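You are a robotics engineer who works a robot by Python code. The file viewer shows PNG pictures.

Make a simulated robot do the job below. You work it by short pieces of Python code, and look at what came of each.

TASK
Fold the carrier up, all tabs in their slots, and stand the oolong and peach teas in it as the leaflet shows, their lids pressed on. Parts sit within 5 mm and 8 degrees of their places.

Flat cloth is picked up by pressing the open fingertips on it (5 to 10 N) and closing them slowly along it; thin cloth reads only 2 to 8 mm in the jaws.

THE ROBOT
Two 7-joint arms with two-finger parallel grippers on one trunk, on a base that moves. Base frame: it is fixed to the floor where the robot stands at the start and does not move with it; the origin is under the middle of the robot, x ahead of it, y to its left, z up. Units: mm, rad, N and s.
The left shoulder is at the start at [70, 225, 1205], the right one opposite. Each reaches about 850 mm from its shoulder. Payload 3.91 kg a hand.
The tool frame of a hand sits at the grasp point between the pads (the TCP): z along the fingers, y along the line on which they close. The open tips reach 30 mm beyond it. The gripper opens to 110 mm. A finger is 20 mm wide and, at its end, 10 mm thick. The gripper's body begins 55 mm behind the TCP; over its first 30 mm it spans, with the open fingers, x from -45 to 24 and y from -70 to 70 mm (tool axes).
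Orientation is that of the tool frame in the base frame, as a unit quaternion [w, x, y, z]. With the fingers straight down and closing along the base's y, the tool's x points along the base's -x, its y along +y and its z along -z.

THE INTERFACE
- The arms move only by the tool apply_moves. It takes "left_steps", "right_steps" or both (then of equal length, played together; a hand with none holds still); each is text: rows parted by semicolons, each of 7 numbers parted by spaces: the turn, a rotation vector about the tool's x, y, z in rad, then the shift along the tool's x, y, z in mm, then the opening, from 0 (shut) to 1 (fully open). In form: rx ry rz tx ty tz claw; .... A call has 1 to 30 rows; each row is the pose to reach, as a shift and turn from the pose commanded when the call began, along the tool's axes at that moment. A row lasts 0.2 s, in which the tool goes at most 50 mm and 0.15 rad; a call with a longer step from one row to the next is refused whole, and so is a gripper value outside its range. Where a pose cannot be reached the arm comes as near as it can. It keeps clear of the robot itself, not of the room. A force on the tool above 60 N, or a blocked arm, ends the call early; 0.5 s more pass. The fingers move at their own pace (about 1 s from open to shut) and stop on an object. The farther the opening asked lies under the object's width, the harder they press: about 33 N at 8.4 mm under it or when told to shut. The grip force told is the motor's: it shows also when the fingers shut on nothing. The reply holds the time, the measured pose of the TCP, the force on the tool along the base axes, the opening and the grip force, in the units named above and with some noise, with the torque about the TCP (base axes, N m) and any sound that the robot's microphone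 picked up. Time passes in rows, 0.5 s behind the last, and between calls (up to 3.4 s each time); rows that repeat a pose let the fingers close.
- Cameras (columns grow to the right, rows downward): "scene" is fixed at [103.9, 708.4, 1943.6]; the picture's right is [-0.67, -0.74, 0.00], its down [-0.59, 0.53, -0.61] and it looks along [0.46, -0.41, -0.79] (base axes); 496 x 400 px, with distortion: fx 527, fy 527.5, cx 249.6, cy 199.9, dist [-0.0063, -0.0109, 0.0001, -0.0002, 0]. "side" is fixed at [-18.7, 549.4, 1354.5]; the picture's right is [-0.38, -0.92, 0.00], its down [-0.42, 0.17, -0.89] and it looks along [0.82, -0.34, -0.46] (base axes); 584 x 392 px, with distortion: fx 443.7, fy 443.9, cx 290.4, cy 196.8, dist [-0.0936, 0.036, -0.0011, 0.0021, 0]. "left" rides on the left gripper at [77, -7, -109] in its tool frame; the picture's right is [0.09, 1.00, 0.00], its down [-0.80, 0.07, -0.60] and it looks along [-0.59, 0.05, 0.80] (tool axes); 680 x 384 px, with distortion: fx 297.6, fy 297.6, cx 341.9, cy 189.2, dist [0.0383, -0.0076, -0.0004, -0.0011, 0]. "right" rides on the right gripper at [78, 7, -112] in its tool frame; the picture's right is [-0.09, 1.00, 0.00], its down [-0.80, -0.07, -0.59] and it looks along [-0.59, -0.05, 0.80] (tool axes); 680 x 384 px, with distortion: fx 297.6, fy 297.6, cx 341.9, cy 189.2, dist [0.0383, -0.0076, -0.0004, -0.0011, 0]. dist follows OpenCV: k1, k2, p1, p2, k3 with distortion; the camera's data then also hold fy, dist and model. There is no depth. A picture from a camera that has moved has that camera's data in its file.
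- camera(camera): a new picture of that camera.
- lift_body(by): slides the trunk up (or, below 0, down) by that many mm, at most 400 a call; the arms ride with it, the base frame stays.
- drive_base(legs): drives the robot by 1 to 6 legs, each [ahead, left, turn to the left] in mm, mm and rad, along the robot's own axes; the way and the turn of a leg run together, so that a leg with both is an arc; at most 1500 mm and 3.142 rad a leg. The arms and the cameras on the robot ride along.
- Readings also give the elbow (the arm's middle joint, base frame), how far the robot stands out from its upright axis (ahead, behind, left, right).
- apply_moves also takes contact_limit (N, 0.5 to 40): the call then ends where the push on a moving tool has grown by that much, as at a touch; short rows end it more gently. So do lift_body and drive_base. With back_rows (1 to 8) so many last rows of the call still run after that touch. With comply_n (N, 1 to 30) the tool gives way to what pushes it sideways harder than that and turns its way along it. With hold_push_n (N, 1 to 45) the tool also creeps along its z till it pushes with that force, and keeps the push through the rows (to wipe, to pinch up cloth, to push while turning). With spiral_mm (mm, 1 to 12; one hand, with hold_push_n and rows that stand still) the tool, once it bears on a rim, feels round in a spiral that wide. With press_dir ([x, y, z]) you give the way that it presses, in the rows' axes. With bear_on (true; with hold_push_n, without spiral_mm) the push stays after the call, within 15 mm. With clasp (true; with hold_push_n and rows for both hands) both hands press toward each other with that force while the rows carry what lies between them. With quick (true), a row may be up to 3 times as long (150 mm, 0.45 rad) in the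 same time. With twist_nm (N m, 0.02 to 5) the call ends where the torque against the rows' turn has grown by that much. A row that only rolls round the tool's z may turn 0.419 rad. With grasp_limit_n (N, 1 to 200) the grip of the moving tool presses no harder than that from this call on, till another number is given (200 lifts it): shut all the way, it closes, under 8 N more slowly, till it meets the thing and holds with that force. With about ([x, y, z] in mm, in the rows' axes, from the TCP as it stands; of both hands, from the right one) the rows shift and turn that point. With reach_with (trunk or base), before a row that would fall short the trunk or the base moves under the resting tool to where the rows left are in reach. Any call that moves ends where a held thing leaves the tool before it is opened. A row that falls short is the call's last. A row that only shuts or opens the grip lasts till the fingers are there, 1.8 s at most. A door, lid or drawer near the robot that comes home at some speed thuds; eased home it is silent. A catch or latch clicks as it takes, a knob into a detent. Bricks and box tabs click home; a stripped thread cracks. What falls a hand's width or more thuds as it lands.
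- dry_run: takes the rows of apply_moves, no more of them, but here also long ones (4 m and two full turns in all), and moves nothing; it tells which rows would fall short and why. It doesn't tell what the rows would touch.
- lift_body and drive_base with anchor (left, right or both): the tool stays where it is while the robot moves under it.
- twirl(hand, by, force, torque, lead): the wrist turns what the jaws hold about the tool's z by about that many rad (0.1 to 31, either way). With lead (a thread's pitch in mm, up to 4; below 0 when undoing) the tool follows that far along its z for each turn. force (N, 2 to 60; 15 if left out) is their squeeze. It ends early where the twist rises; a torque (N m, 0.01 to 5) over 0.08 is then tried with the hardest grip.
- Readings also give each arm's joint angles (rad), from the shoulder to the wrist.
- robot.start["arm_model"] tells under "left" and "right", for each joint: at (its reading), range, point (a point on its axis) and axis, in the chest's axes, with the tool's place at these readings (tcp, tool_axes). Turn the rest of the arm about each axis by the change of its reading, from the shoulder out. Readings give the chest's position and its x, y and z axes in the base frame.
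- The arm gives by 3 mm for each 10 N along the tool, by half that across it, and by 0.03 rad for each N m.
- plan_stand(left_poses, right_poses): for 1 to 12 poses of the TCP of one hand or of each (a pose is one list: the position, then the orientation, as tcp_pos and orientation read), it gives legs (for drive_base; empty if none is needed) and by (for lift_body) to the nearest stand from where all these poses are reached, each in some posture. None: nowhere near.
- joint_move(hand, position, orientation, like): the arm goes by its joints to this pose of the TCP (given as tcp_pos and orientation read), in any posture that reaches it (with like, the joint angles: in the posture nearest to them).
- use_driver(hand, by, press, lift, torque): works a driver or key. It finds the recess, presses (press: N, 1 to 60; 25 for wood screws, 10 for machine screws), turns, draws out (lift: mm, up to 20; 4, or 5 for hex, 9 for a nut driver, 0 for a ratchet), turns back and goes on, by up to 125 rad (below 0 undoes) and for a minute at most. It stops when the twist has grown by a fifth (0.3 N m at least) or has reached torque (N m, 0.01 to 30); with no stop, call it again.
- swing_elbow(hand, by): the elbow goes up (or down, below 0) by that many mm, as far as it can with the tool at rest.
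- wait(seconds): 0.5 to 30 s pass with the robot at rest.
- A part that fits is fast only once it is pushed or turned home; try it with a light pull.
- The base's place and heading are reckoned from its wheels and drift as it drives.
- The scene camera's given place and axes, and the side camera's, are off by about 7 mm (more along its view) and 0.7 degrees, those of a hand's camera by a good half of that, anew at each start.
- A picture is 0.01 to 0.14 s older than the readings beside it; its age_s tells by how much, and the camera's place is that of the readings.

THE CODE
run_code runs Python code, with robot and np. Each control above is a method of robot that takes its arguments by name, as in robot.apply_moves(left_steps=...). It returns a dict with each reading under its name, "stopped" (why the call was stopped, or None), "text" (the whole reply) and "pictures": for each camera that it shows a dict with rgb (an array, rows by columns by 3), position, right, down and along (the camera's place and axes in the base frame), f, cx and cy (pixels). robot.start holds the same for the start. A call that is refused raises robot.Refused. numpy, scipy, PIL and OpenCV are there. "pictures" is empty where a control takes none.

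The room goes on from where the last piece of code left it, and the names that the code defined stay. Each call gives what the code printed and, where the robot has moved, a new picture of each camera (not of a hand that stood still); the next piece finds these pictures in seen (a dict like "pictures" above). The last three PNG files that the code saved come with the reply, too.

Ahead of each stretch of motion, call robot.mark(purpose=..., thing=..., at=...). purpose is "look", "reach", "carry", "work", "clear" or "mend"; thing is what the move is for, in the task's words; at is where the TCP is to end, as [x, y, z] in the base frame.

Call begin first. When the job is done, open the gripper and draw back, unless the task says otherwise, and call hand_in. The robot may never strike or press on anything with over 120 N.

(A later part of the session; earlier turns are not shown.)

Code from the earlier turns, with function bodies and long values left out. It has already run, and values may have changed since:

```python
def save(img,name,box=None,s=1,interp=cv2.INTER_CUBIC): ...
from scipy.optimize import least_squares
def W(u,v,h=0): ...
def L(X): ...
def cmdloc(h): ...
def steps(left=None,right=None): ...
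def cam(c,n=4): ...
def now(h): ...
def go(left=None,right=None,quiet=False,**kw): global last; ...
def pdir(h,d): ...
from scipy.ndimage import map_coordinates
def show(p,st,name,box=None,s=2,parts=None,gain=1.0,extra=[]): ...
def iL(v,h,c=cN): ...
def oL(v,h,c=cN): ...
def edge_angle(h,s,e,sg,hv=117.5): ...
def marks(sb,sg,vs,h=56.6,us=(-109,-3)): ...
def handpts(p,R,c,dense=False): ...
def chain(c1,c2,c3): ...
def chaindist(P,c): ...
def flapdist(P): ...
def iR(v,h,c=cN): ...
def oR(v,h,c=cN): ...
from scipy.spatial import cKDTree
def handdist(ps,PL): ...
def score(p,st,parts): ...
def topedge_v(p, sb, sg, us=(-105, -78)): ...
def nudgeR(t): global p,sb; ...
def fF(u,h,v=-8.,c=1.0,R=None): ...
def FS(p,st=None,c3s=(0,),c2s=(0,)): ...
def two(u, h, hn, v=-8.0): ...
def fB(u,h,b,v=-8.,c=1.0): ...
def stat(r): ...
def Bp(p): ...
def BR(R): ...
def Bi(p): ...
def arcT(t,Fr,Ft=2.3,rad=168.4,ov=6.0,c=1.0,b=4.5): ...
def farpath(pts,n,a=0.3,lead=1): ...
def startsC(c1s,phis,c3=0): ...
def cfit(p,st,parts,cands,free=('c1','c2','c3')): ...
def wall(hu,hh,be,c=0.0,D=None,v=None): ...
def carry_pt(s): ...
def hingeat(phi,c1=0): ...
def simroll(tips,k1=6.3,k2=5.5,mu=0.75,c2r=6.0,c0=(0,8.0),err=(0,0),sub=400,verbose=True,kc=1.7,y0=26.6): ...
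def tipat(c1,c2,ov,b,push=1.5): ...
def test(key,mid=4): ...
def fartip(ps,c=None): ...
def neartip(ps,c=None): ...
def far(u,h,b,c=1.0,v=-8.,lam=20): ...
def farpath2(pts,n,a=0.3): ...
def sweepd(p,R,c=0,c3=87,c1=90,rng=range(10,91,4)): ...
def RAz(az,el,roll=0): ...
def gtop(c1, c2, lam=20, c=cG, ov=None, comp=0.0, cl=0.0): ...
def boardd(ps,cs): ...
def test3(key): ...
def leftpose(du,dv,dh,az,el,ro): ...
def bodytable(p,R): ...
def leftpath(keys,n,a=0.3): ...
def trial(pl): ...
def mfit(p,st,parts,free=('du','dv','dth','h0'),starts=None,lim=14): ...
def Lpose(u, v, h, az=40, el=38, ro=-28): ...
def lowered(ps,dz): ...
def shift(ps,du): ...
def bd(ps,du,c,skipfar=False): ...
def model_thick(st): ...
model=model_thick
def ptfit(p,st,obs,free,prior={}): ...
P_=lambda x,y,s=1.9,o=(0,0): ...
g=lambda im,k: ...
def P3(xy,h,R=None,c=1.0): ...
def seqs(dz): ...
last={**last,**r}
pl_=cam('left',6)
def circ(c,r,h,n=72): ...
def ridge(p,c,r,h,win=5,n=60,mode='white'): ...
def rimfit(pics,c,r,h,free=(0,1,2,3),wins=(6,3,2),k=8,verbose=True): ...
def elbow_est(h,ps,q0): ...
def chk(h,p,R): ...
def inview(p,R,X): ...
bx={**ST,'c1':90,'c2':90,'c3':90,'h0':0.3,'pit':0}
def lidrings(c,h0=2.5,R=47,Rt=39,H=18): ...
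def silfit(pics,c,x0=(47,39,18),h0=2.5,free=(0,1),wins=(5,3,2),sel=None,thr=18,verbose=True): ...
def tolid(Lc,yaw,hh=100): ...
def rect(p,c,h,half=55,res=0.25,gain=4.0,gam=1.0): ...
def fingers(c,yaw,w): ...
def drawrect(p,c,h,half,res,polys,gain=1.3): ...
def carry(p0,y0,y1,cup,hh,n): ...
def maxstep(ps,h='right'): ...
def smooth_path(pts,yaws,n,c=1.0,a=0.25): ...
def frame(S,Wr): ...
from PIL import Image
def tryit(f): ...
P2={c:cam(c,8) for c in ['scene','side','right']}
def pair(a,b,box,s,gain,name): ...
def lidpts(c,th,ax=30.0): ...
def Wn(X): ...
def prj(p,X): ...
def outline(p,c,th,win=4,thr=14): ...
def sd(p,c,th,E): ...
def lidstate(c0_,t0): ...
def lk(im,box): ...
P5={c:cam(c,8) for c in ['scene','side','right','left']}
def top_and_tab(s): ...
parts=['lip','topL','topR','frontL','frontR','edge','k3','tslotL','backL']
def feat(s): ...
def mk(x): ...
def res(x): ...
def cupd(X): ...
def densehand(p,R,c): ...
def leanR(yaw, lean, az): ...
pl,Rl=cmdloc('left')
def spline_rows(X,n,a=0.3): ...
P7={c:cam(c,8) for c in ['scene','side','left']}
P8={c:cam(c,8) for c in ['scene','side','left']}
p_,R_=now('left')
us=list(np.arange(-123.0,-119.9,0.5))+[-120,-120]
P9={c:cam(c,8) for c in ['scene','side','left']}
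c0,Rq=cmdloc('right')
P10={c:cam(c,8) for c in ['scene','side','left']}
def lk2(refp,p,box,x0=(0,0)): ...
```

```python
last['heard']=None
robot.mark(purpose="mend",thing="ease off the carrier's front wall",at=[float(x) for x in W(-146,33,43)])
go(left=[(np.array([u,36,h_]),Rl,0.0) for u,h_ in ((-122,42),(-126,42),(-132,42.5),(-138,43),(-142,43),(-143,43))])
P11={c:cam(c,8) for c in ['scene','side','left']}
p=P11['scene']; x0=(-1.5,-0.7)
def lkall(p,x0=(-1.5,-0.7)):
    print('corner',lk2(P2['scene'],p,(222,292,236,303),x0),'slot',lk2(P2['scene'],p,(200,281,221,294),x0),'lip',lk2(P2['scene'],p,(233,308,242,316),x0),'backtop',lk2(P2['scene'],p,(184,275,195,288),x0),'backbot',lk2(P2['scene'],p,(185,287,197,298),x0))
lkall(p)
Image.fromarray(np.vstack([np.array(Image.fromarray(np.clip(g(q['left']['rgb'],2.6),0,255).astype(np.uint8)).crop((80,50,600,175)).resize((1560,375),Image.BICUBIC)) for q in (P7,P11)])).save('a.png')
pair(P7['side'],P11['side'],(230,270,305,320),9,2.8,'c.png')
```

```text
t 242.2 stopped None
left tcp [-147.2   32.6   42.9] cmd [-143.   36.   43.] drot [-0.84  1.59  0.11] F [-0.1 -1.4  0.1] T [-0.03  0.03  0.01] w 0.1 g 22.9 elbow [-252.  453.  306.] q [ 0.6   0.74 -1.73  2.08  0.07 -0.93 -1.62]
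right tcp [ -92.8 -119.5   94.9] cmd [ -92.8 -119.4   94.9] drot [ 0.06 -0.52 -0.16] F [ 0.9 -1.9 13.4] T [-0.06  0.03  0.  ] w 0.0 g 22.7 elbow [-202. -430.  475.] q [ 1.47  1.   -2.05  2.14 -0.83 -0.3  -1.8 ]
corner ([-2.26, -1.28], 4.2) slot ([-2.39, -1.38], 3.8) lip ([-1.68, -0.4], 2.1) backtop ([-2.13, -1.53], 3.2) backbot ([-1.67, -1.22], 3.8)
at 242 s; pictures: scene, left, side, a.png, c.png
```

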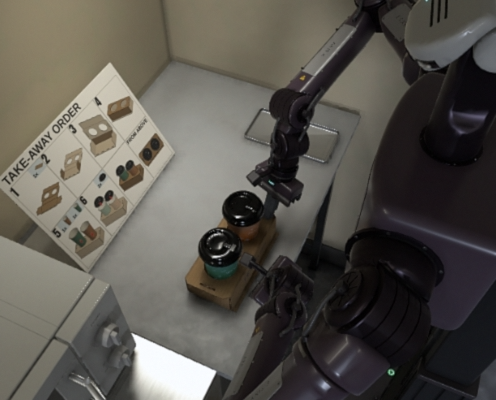

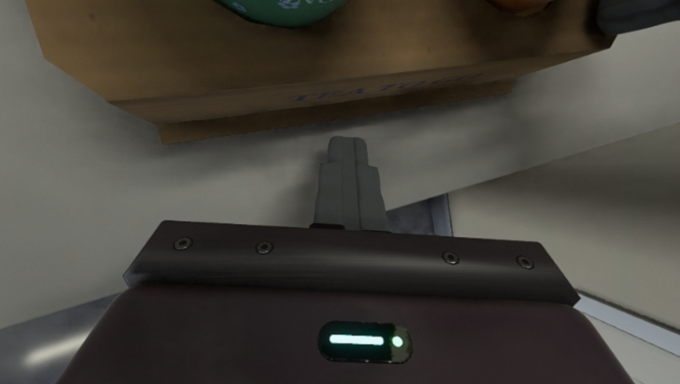

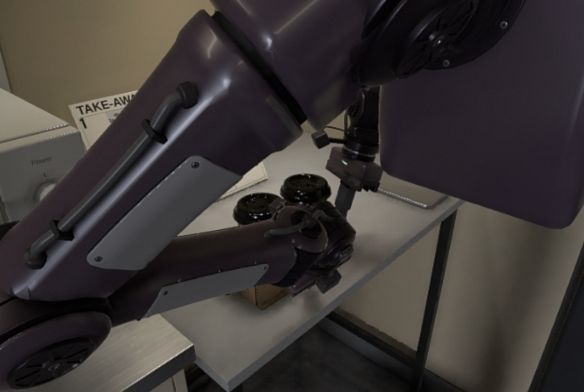

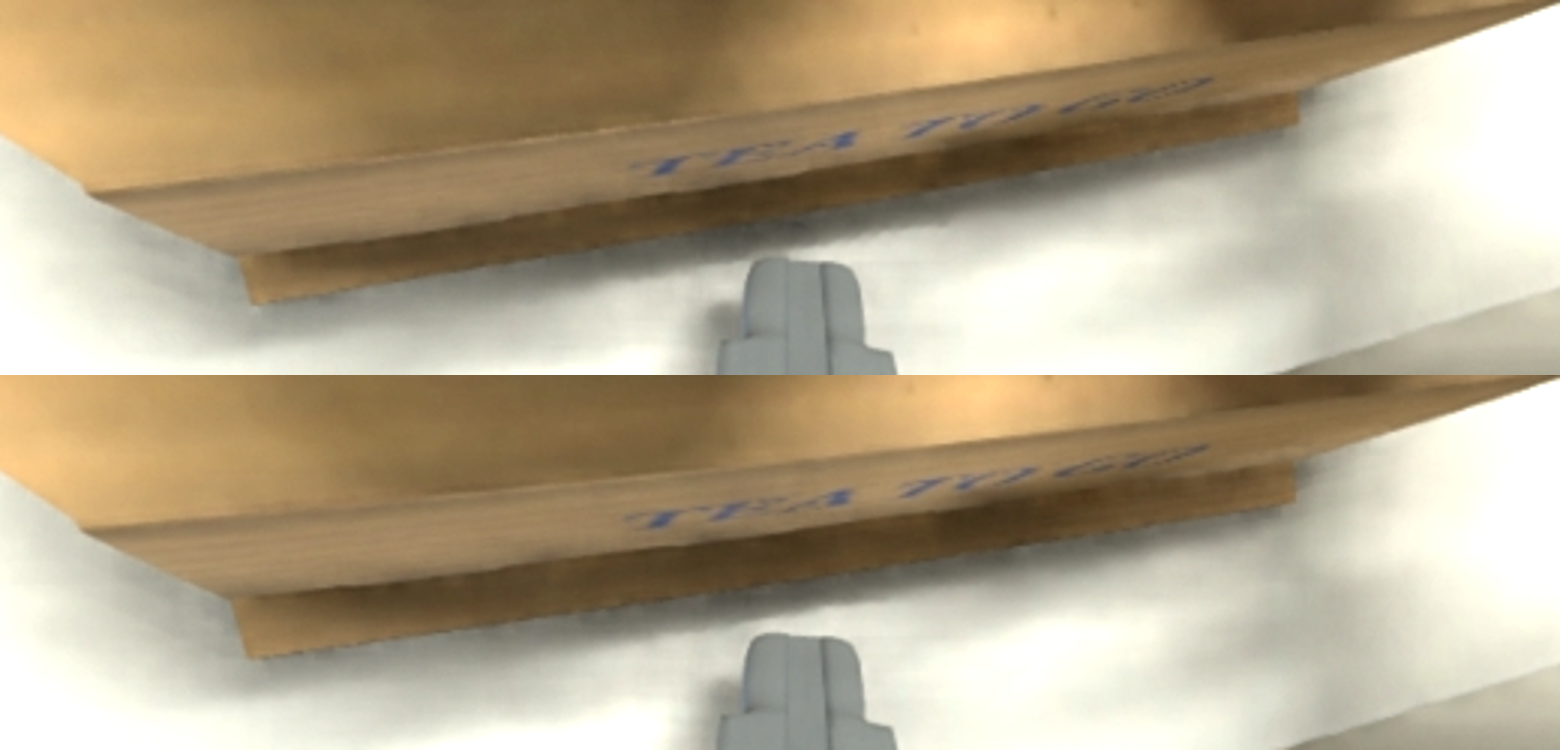

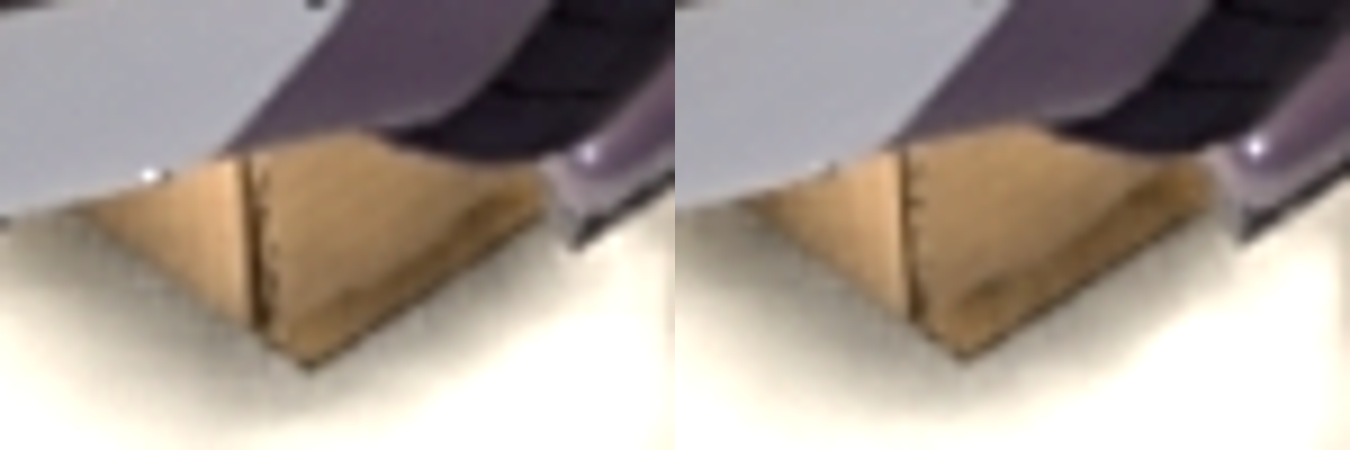

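```python
def crop(p,box,s,gain=2.6):
    x0,y0,x1,y1=box
    return np.array(Image.fromarray(np.clip(g(p['rgb'],gain),0,255).astype(np.uint8)).crop(box).resize(((x1-x0)*s,(y1-y0)*s),Image.BICUBIC))
Pn=cam('left',16)
Image.fromarray(np.vstack([crop(q,(145,95,345,160),7,3.2) for q in (P7['left'],Pn)])).save('a.png')
Image.fromarray(np.vstack([crop(q,(345,60,545,125),7,3.6) for q in (P7['left'],Pn)])).save('b.png')
fl=[]
for k,v in list(globals().items()):
    try:
        if isinstance(v,dict) and 'rgb' in v and np.shape(v['rgb'])[:2]==(384,680): fl.append((k,v))
        elif isinstance(v,dict):
            for k2,v2 in v.items():
                if isinstance(v2,dict) and 'rgb' in v2 and np.shape(v2['rgb'])[:2]==(384,680): fl.append((k+'.'+str(k2),v2))
    except Exception: pass
for k,v in fl: print(k,np.round(L(np.array(v['position'])),0))
```

```text
seen.right [-71. -78. 224.]
seen.left [-126.   74.  168.]
P.right [-85.   9. 294.]
A.left [-323.   26.  443.]
A.right [-380. -349.  428.]
C.left [-324.   25.  449.]
C.right [-380. -349.  426.]
A1.left [-93. 249. 445.]
A1.right [  10. -115.  431.]
C1.left [-94. 247. 451.]
C1.right [  10. -115.  428.]
A2.left [ 25. 146. 182.]
A2.right [-130. -136.  183.]
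P2.right [-87.  11. 281.]
TC.left [-670.  -59. -959.]
TC.right [-663.  -46. -962.]
pl_ [-146.   78.  310.]
pr_ [-42. 133. 295.]
ps_.right [-41. 133. 270.]
Pr [  92. -390.  144.]
P3_.right [-85.  11. 279.]
Pl [-211.   86.  227.]
PP.right [-85.  11. 279.]
P4.right [-84.  12. 276.]
v2 [-84.  12. 276.]
P5.right [-85.  13. 268.]
P5.left [-211.   87.  227.]
P6.right [-70. -77. 236.]
P6.left [-124.   79.  176.]
P7.left [-124.   79.  176.]
P8.left [-105.   80.  175.]
P9.left [-103.   79.  174.]
P10.left [-103.   79.  174.]
PP_.left [-103.   79.  174.]
P11.left [-123.   78.  177.]
Pn [-123.   78.  177.]
at 242 s; pictures: a.png, b.png
```

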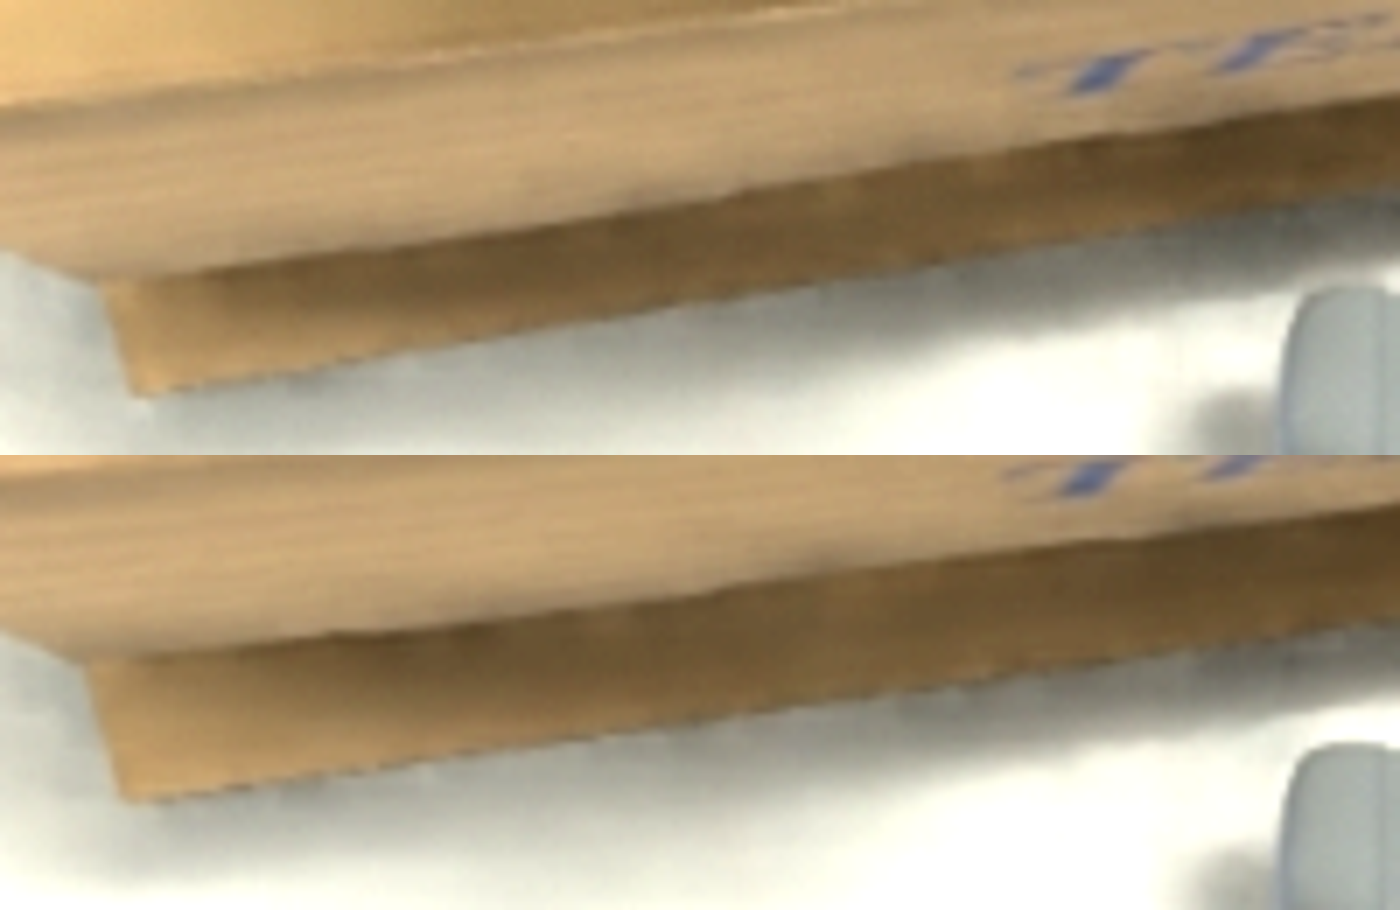

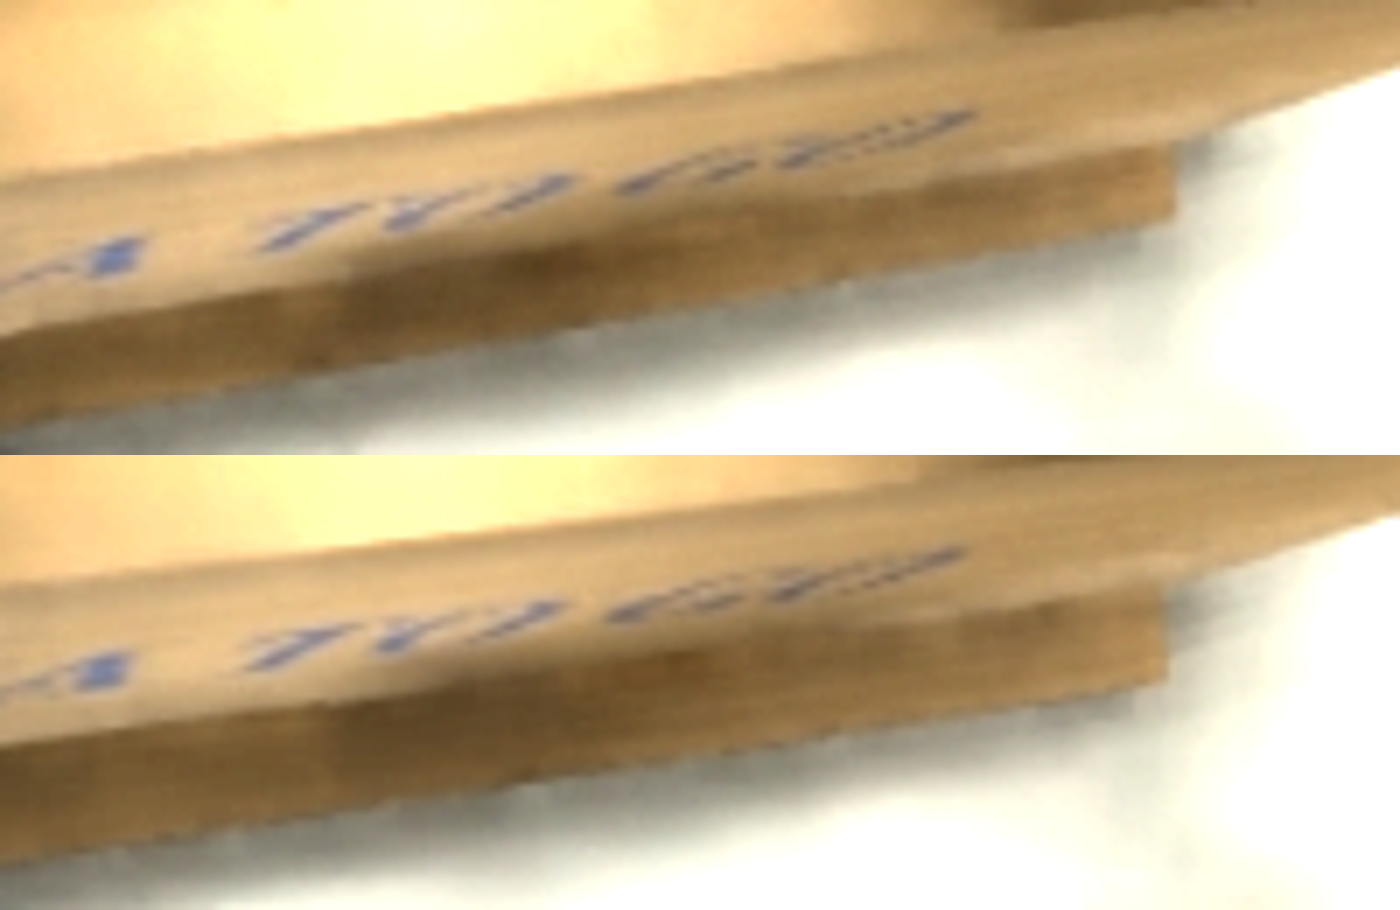

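```python
def lkc(refp,p,c,r=7,x0=(0,0)):
    A_=np.asarray(refp['rgb'],float); B_=np.asarray(p['rgb'],float)
    f=lambda I:(I[...,2]/(I.sum(2)+1e-6))*300
    a_,b_=f(A_),f(B_)
    yy,xx=np.mgrid[c[1]-r:c[1]+r+1,c[0]-r:c[0]+r+1].astype(float); a=map_coordinates(a_,[yy.ravel(),xx.ravel()],order=1)
    best=None
    for dx in (-3,0):
        for dy in (-10,-6,-2,2):
            q=least_squares(lambda x:x[2]*map_coordinates(b_,[yy.ravel()+x[1],xx.ravel()+x[0]],order=3)+x[3]-a,[dx,dy,1,0],x_scale=[1,1,.1,10])
            if q.x[2]>0.6 and (best is None or q.cost<best.cost): best=q
    return best.x[:2],np.std(best.fun)
s7=dict(bx); s7.update(du=5.0,c1=89.5,c2=89.7,c3=89)
m=model(s7)
names={'lipL':('lip',1),'lipR':('lip',2),'chamL':('topL',2),'topL':('topL',3),'topR':('topR',3)}
img={'lipL':(165,151),'lipR':(512,91),'chamL':(46,73),'topL':(109,113),'topR':(614,47)}
sh={}
for k in names:
    d,e=lkc(P7['left'],Pn,img[k],r=6); sh[k]=d; print(k,np.round(prj(P7['left'],m[names[k][0]][names[k][1]][None])[0],1),np.round(d,2),round(e,2))
def pred(x):
    s=dict(s7); s.update(du=s7['du']+x[0],dv=s7['dv']+x[1],dth=s7['dth']+x[2],h0=s7['h0']+x[3],c1=s7['c1']+x[4],c2=s7['c2']+x[5]); mm=model(s)
    return np.concatenate([prj(P7['left'],mm[a][b][None])[0]-prj(P7['left'],m[a][b][None])[0]-sh[k] for k,(a,b) in names.items()]),mm
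r=least_squares(lambda x:pred(x)[0],np.zeros(6)); print(r.x,r.fun)
mm=pred(r.x)[1]; print('top edge minus lip change',(mm['k3']-mm['lip'][[1,2]])-(m['k3']-m['lip'][[1,2]]))
save(g(pl_['rgb'],1.8),'a.png',None,2)
```

```text
lipL [161.5 152.8] [-1.41 -6.81] 0.76
lipR [515.9  91.2] [-1.15  0.94] 0.84
chamL [34.7 69.6] [ -1.42 -14.59] 0.47
topL [ 98.  103.6] [ -1.95 -12.79] 0.72
topR [620.1  38.8] [-1.95  0.79] 1.48
[ 1.42 -2.09 -0.94 -1.01 -0.37  0.35] [-0.09  0.03 -0.02 -0.    0.04  0.08 -0.01 -0.1   0.04  0.  ]
top edge minus lip change [[ 0.39 -0.23  0.05]
 [ 0.39 -0.23  0.05]]
at 242 s; pictures: a.png
```

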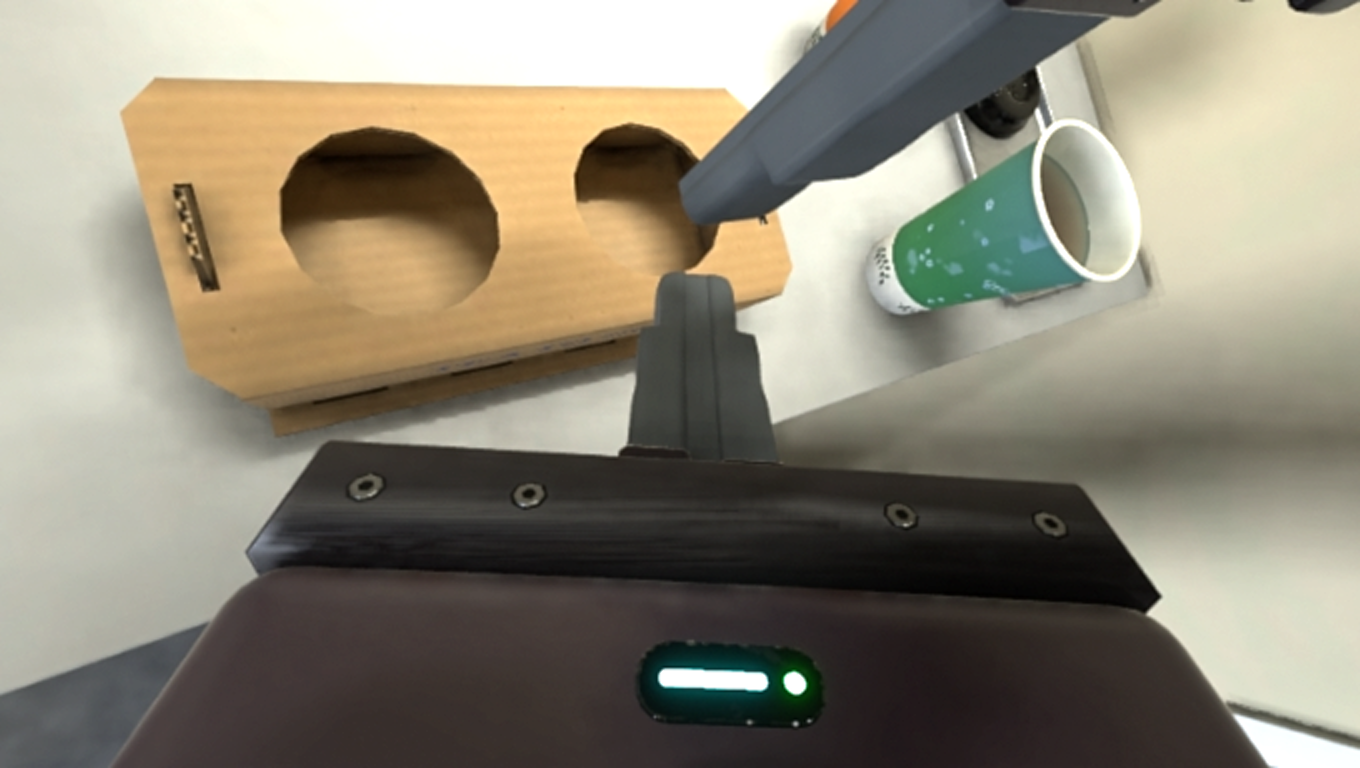

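```python
last['heard']=None
robot.mark(purpose="mend",thing="push the carrier's front tabs back into their slots",at=[float(x) for x in W(-126,33,42)])
c0,Rq=cmdloc('right')
go(right=[(c0,Rq,0.0)]*5,hold_push_n=3,bear_on=True,press_dir=pdir('right',[0,0,-1]))
us=[-140,-135,-130,-126]+list(np.arange(-124,-118.9,0.625))+[-119,-119]
go(left=[(np.array([u,36,42.]),Rl,0.0) for u in us],contact_limit=6)
P12={c:cam(c,8) for c in ['scene','side','left']}
lkall(P12['scene'])
Image.fromarray(np.vstack([crop(q['left'],(80,70,600,195),3) for q in (P10,P12)])).save('a.png')
pair(P10['side'],P12['side'],(230,270,305,320),9,2.8,'c.png')
```

```text
t 243.3 stopped None
left tcp [-147.2   32.2   42.8] cmd [-143.   36.   43.] drot [-0.81  1.61  0.12] F [-0.1  0.3  0. ] T [0.01 0.02 0.03] w 0.1 g 23.8 elbow [-254.  451.  308.] q [ 0.6   0.74 -1.73  2.09  0.07 -0.94 -1.62]
right tcp [ -93.  -119.3   96.3] cmd [ -92.8 -119.4   94.9] drot [ 0.06 -0.39 -0.1 ] F [0.3 0.9 2.8] T [-0.03 -0.03  0.03] w 0.0 g 22.9 elbow [-202. -430.  475.] q [ 1.47  1.01 -2.05  2.15 -0.83 -0.3  -1.8 ]
  > left_mean force: [-0.26, 0.29, 0.11]
  > right_mean force: [0.67, -0.11, 4.56]
t 246.5 stopped None
left tcp [-123.7   32.5   41.7] cmd [-119.   36.   42.] drot [-0.69  1.73  0.02] F [-3.2  2.4  1.1] T [0.07 0.03 0.07] w 0.1 g 23.8 elbow [-247.  448.  309.] q [ 0.6   0.74 -1.66  2.04 -0.06 -0.9  -1.55]
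right tcp [ -94.  -119.4   96.1] cmd [ -93.  -119.3   96.3] drot [-0.09 -0.38 -0.29] F [ 0.8 -1.4  4. ] T [-0.08  0.   -0.03] w 0.0 g 22.0 elbow [-202. -430.  475.] q [ 1.46  1.   -2.05  2.14 -0.83 -0.31 -1.8 ]
  > left_mean force: [-4.07, 0.52, 1.35]
  > right_mean force: [0.45, -1.1, 2.61]
  > heard: click, click, click, click
corner ([-2.32, -0.83], 3.2) slot ([-2.27, -1.21], 3.6) lip ([-1.79, -0.57], 2.1) backtop ([-1.9, -1.37], 2.8) backbot ([-1.66, -1.24], 3.3)
at 247 s; pictures: scene, left, side, a.png, c.png
```

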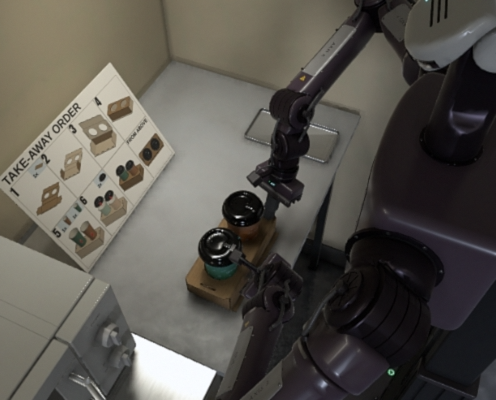

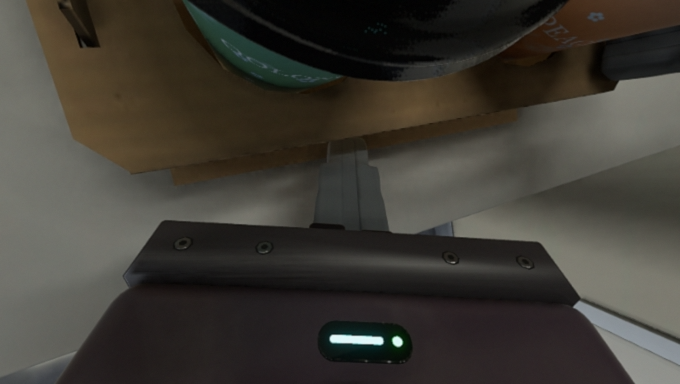

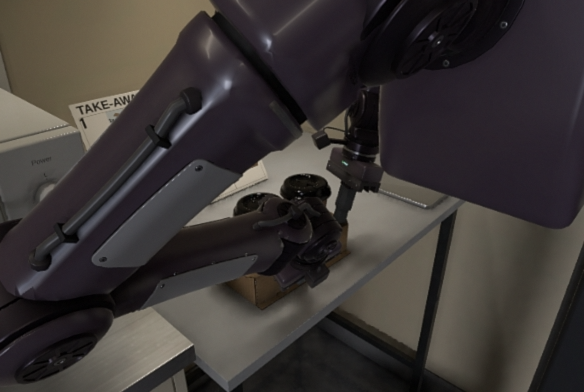

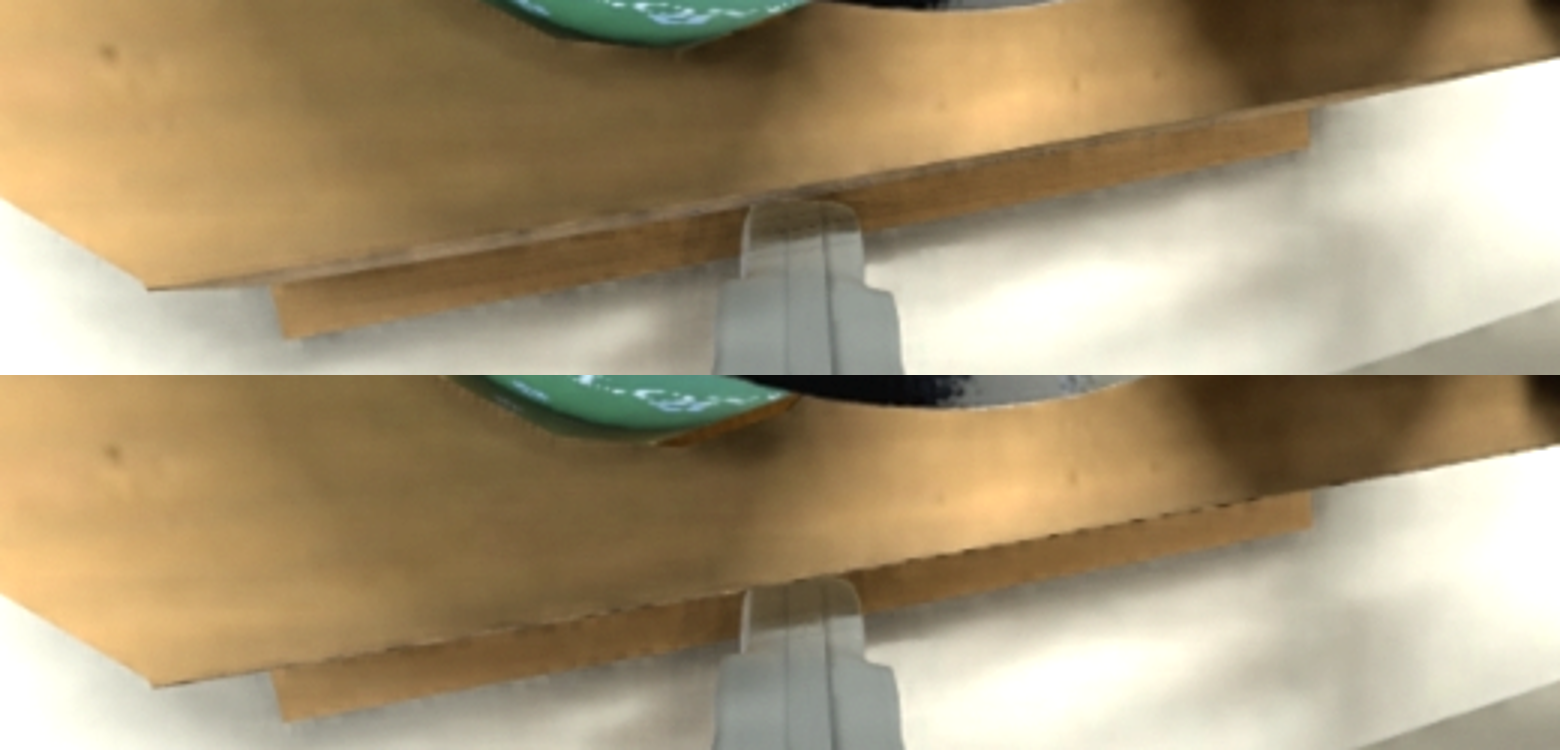

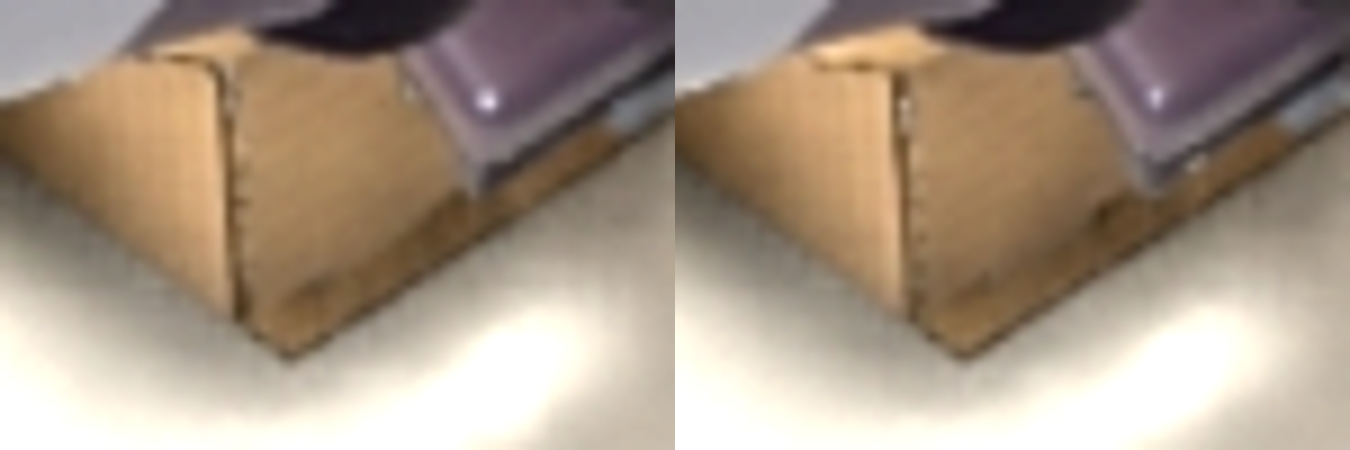

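```python
c0,Rq=cmdloc('right'); l0=cmdloc('left')[0]
Xl=[[l0[0],36,42,0],[-150,37,50,0],[-178,39,85,0.6],[-198,40,128,1]]
plf=[(x[:3],Rl,float(np.clip(x[3],0,1))) for x in spline_rows(Xl,10)]; plf+= [plf[-1]]*4
Xr=[[c0[0],c0[1],c0[2],0],[-97,-125,120,0],[-104,-137,165,0.7],[-118,-163,240,1]]
pr=[(c0,Rq,0.0)]*4+[(x[:3],Rq,float(np.clip(x[3],0,1))) for x in spline_rows(Xr,10)]
print([round(float(min(cupd(densehand(a[0],a[1],c)) for c in (a[2],0))),1) for a in pr])
print([round(float(cupd(densehand(*a))),1) for a in plf],[round(float(densehand(*a)[:,2].min()),1) for a in plf])
print(min(cKDTree(densehand(*a)).query(densehand(*b))[0].min() for a,b in zip(pr,plf)),maxstep(pr),maxstep(plf,'left'))
t=robot.dry_run(**steps(plf,pr))['text']; print(t[:200])
if 'every row' in t:
    last['heard']=None
    robot.mark(purpose="clear",thing="the carrier with both teas",at=[float(x) for x in W(-118,-163,240)])
    go(left=plf,right=pr)
    P13={c:cam(c,10) for c in ['scene','side','left','right']}
    lkall(P13['scene'])
    save(g(P13['left']['rgb'],1.8),'a.png',(60,0,620,200),3)
    save(g(P13['right']['rgb'],1.6),'b.png',(100,0,600,260),3)
    pair(P2['scene'],P13['scene'],(180,185,290,320),6,1.6,'scene.png')
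```

```text
[12.9, 12.9, 12.9, 12.9, 13.5, 15.4, 18.0, 18.5, 24.7, 35.4, 48.5, 62.7, 72.7, 75.1]
[9.7, 14.7, 25.6, 39.7, 54.3, 60.2, 66.4, 70.9, 72.9, 73.6, 73.6, 73.6, 73.6, 73.6] [10.0, 11.4, 15.8, 23.3, 33.8, 45.8, 58.7, 70.5, 78.0, 80.6, 80.6, 80.6, 80.6, 80.6]
84.60865235966001 (np.float64(21.8), np.float64(0.0)) (np.float64(18.7), np.float64(0.0))
every row is in reach
t 250.2 stopped None
left tcp [-200.4   39.   128.7] cmd [-198.   40.  128.] drot [-0.66  1.29  0.09] F [-0.3  0.6  0.6] T [-0.02  0.02  0.  ] w 109.9 g 0.0 elbow [-243.  466.  331.] q [ 0.7   0.8  -1.93  2.4   0.36 -1.16 -1.8 ]
right tcp [-120.3 -164.   237.4] cmd [-118. -163.  240.] drot [-0.07 -0.11 -0.35] F [-0.7  0.1 -0.5] T [0.02 0.02 0.  ] w 110.0 g 0.0 elbow [-287. -474.  518.] q [ 1.8   1.34 -1.86  2.46 -1.23 -0.   -1.67]
corner ([-2.4, -0.85], 2.4) slot ([-2.1, -1.09], 3.5) lip ([-1.95, -0.53], 2.1) backtop ([-1.87, -1.35], 2.9) backbot ([-1.67, -1.28], 3.2)
at 250 s; pictures: scene, right, left, side, a.png, b.png, scene.png
```

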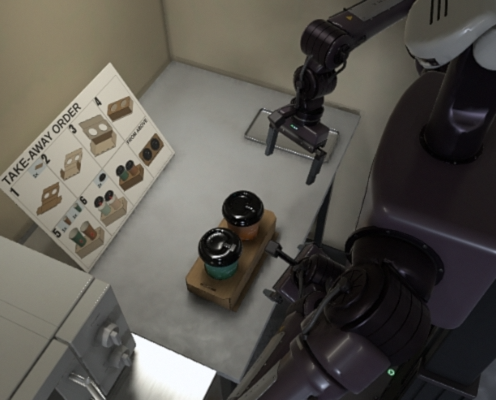

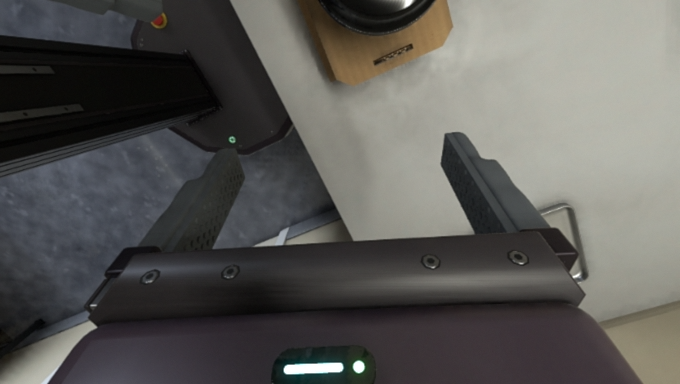

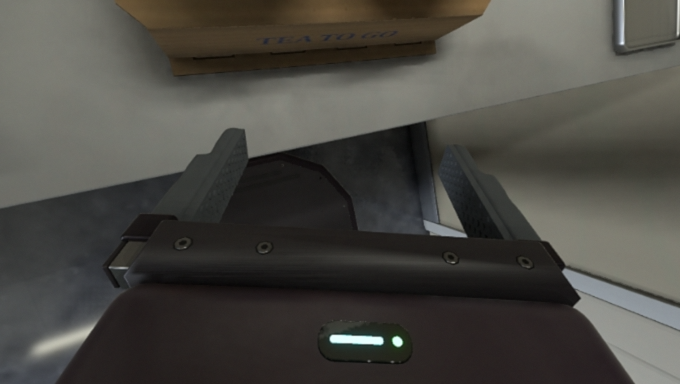

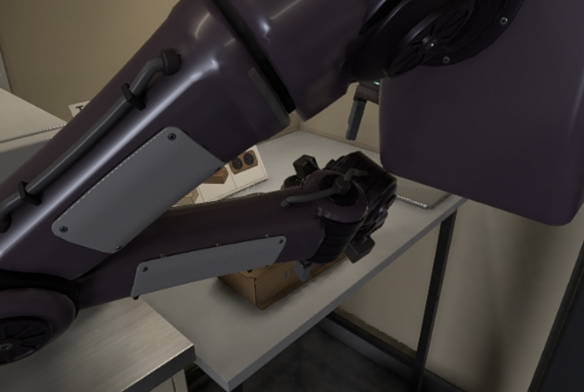

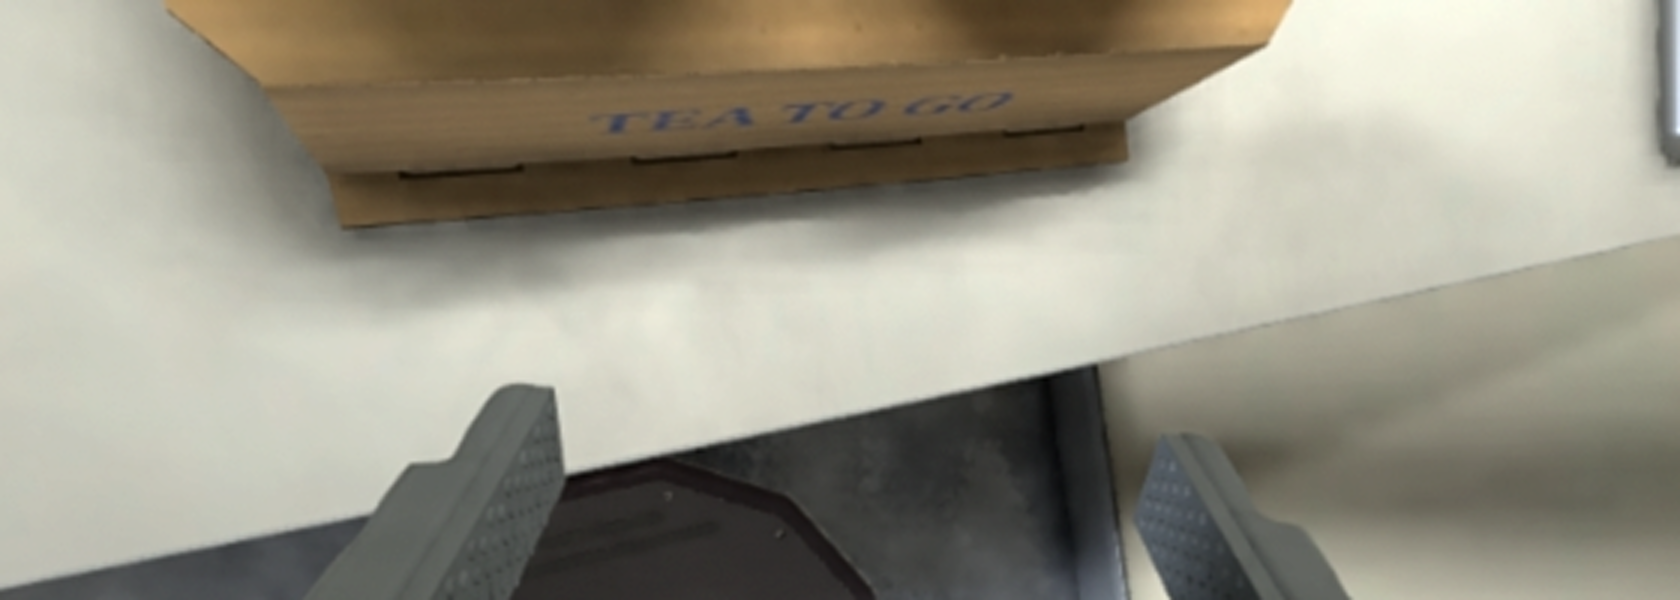

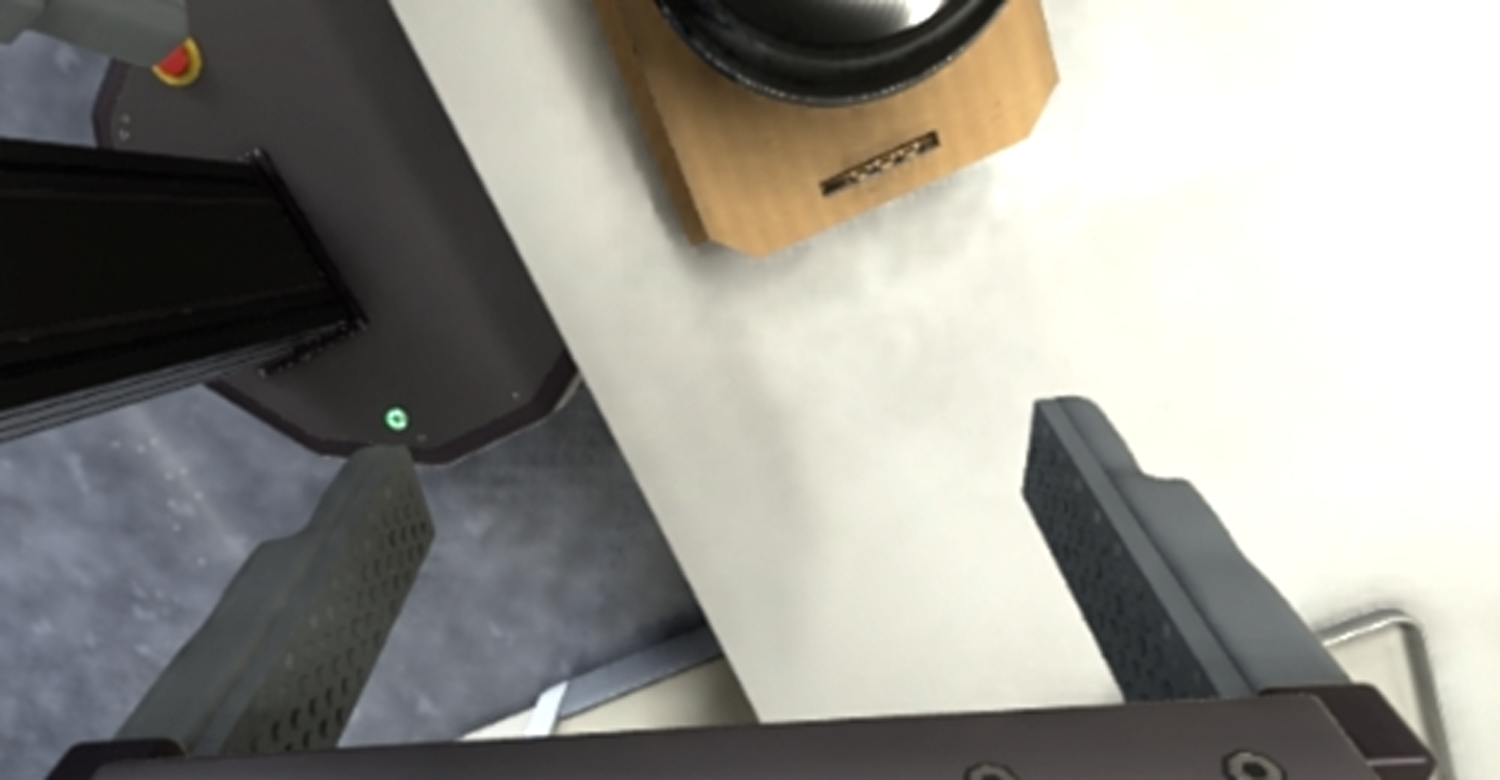

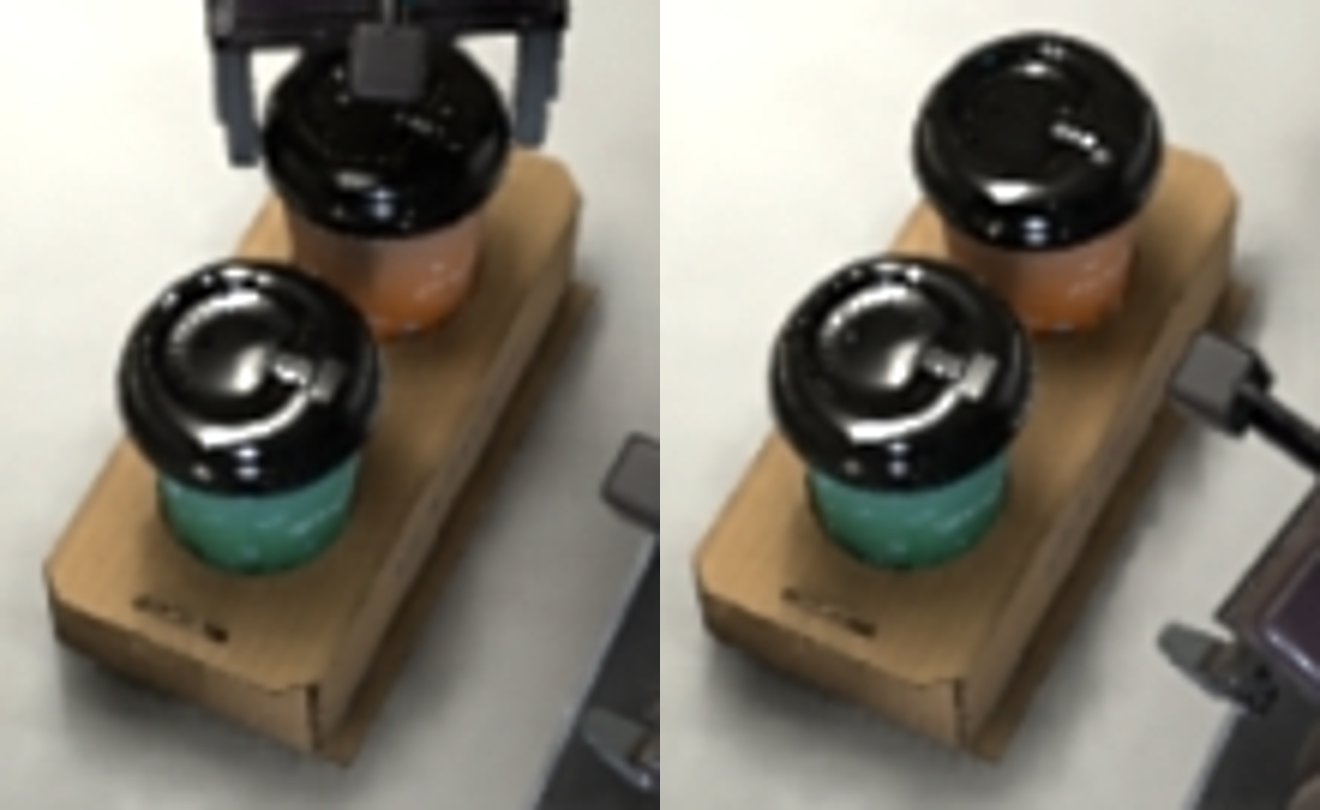

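```python
r=robot.wait(seconds=5); print([l for l in r['text'].split('\n') if 'heard' in l], r['left_gripper_width'], r['right_gripper_width'])
P14={c:cam(c,10) for c in ['scene','left','right']}
for nm,b in (('corner',(222,290,236,303)),('slot',(198,279,221,294)),('green',(198,226,243,268)),('peach',(222,190,265,228))): print(nm,lk2(P13['scene'],P14['scene'],b))
print('left cam, top corner / lip corner',lk2(P13['left'],P14['left'],(135,18,165,40)),lk2(P13['left'],P14['left'],(165,52,240,82)))
for c0_ in ((-47.5,50,133.3),(-49.5,-63,133.3)): silfit([P14['scene']],c0_[:2],h0=133.3)
m=model(dict(bx,du=7.0,dth=-1.7)); print('holes',m['holeL'][:24].mean(0),m['holeR'][:24].mean(0))
show(P14['scene'],dict(bx,du=7.0,dth=-1.7),'a.png',(180,185,290,320),8,gain=1.6,parts=parts)
save(g(P14['left']['rgb'],2.2),'b.png',(120,0,500,90),4)
save(P14['scene']['rgb'],'c.png',None,2)
```

```text
[] 109.9 110.0
corner ([-0.01, -0.0], 0.4)
slot ([0.0, -0.01], 0.4)
green ([-0.0, 0.0], 0.4)
peach ([-0.0, 0.0], 0.4)
left cam, top corner / lip corner ([0.02, 0.2], 0.8) ([0.3, 0.15], 0.9)
lid [-47.3  48.9  47.   39.   18.  133.3] n 81 med 0.27
lid [-49.2 -63.2  47.   39.   18.  133.3] n 94 med 0.24
holes [-46.92  50.02  63.78] [-50.23 -61.73  63.78]
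at 255 s; pictures: scene, side, a.png, b.png, c.png
```

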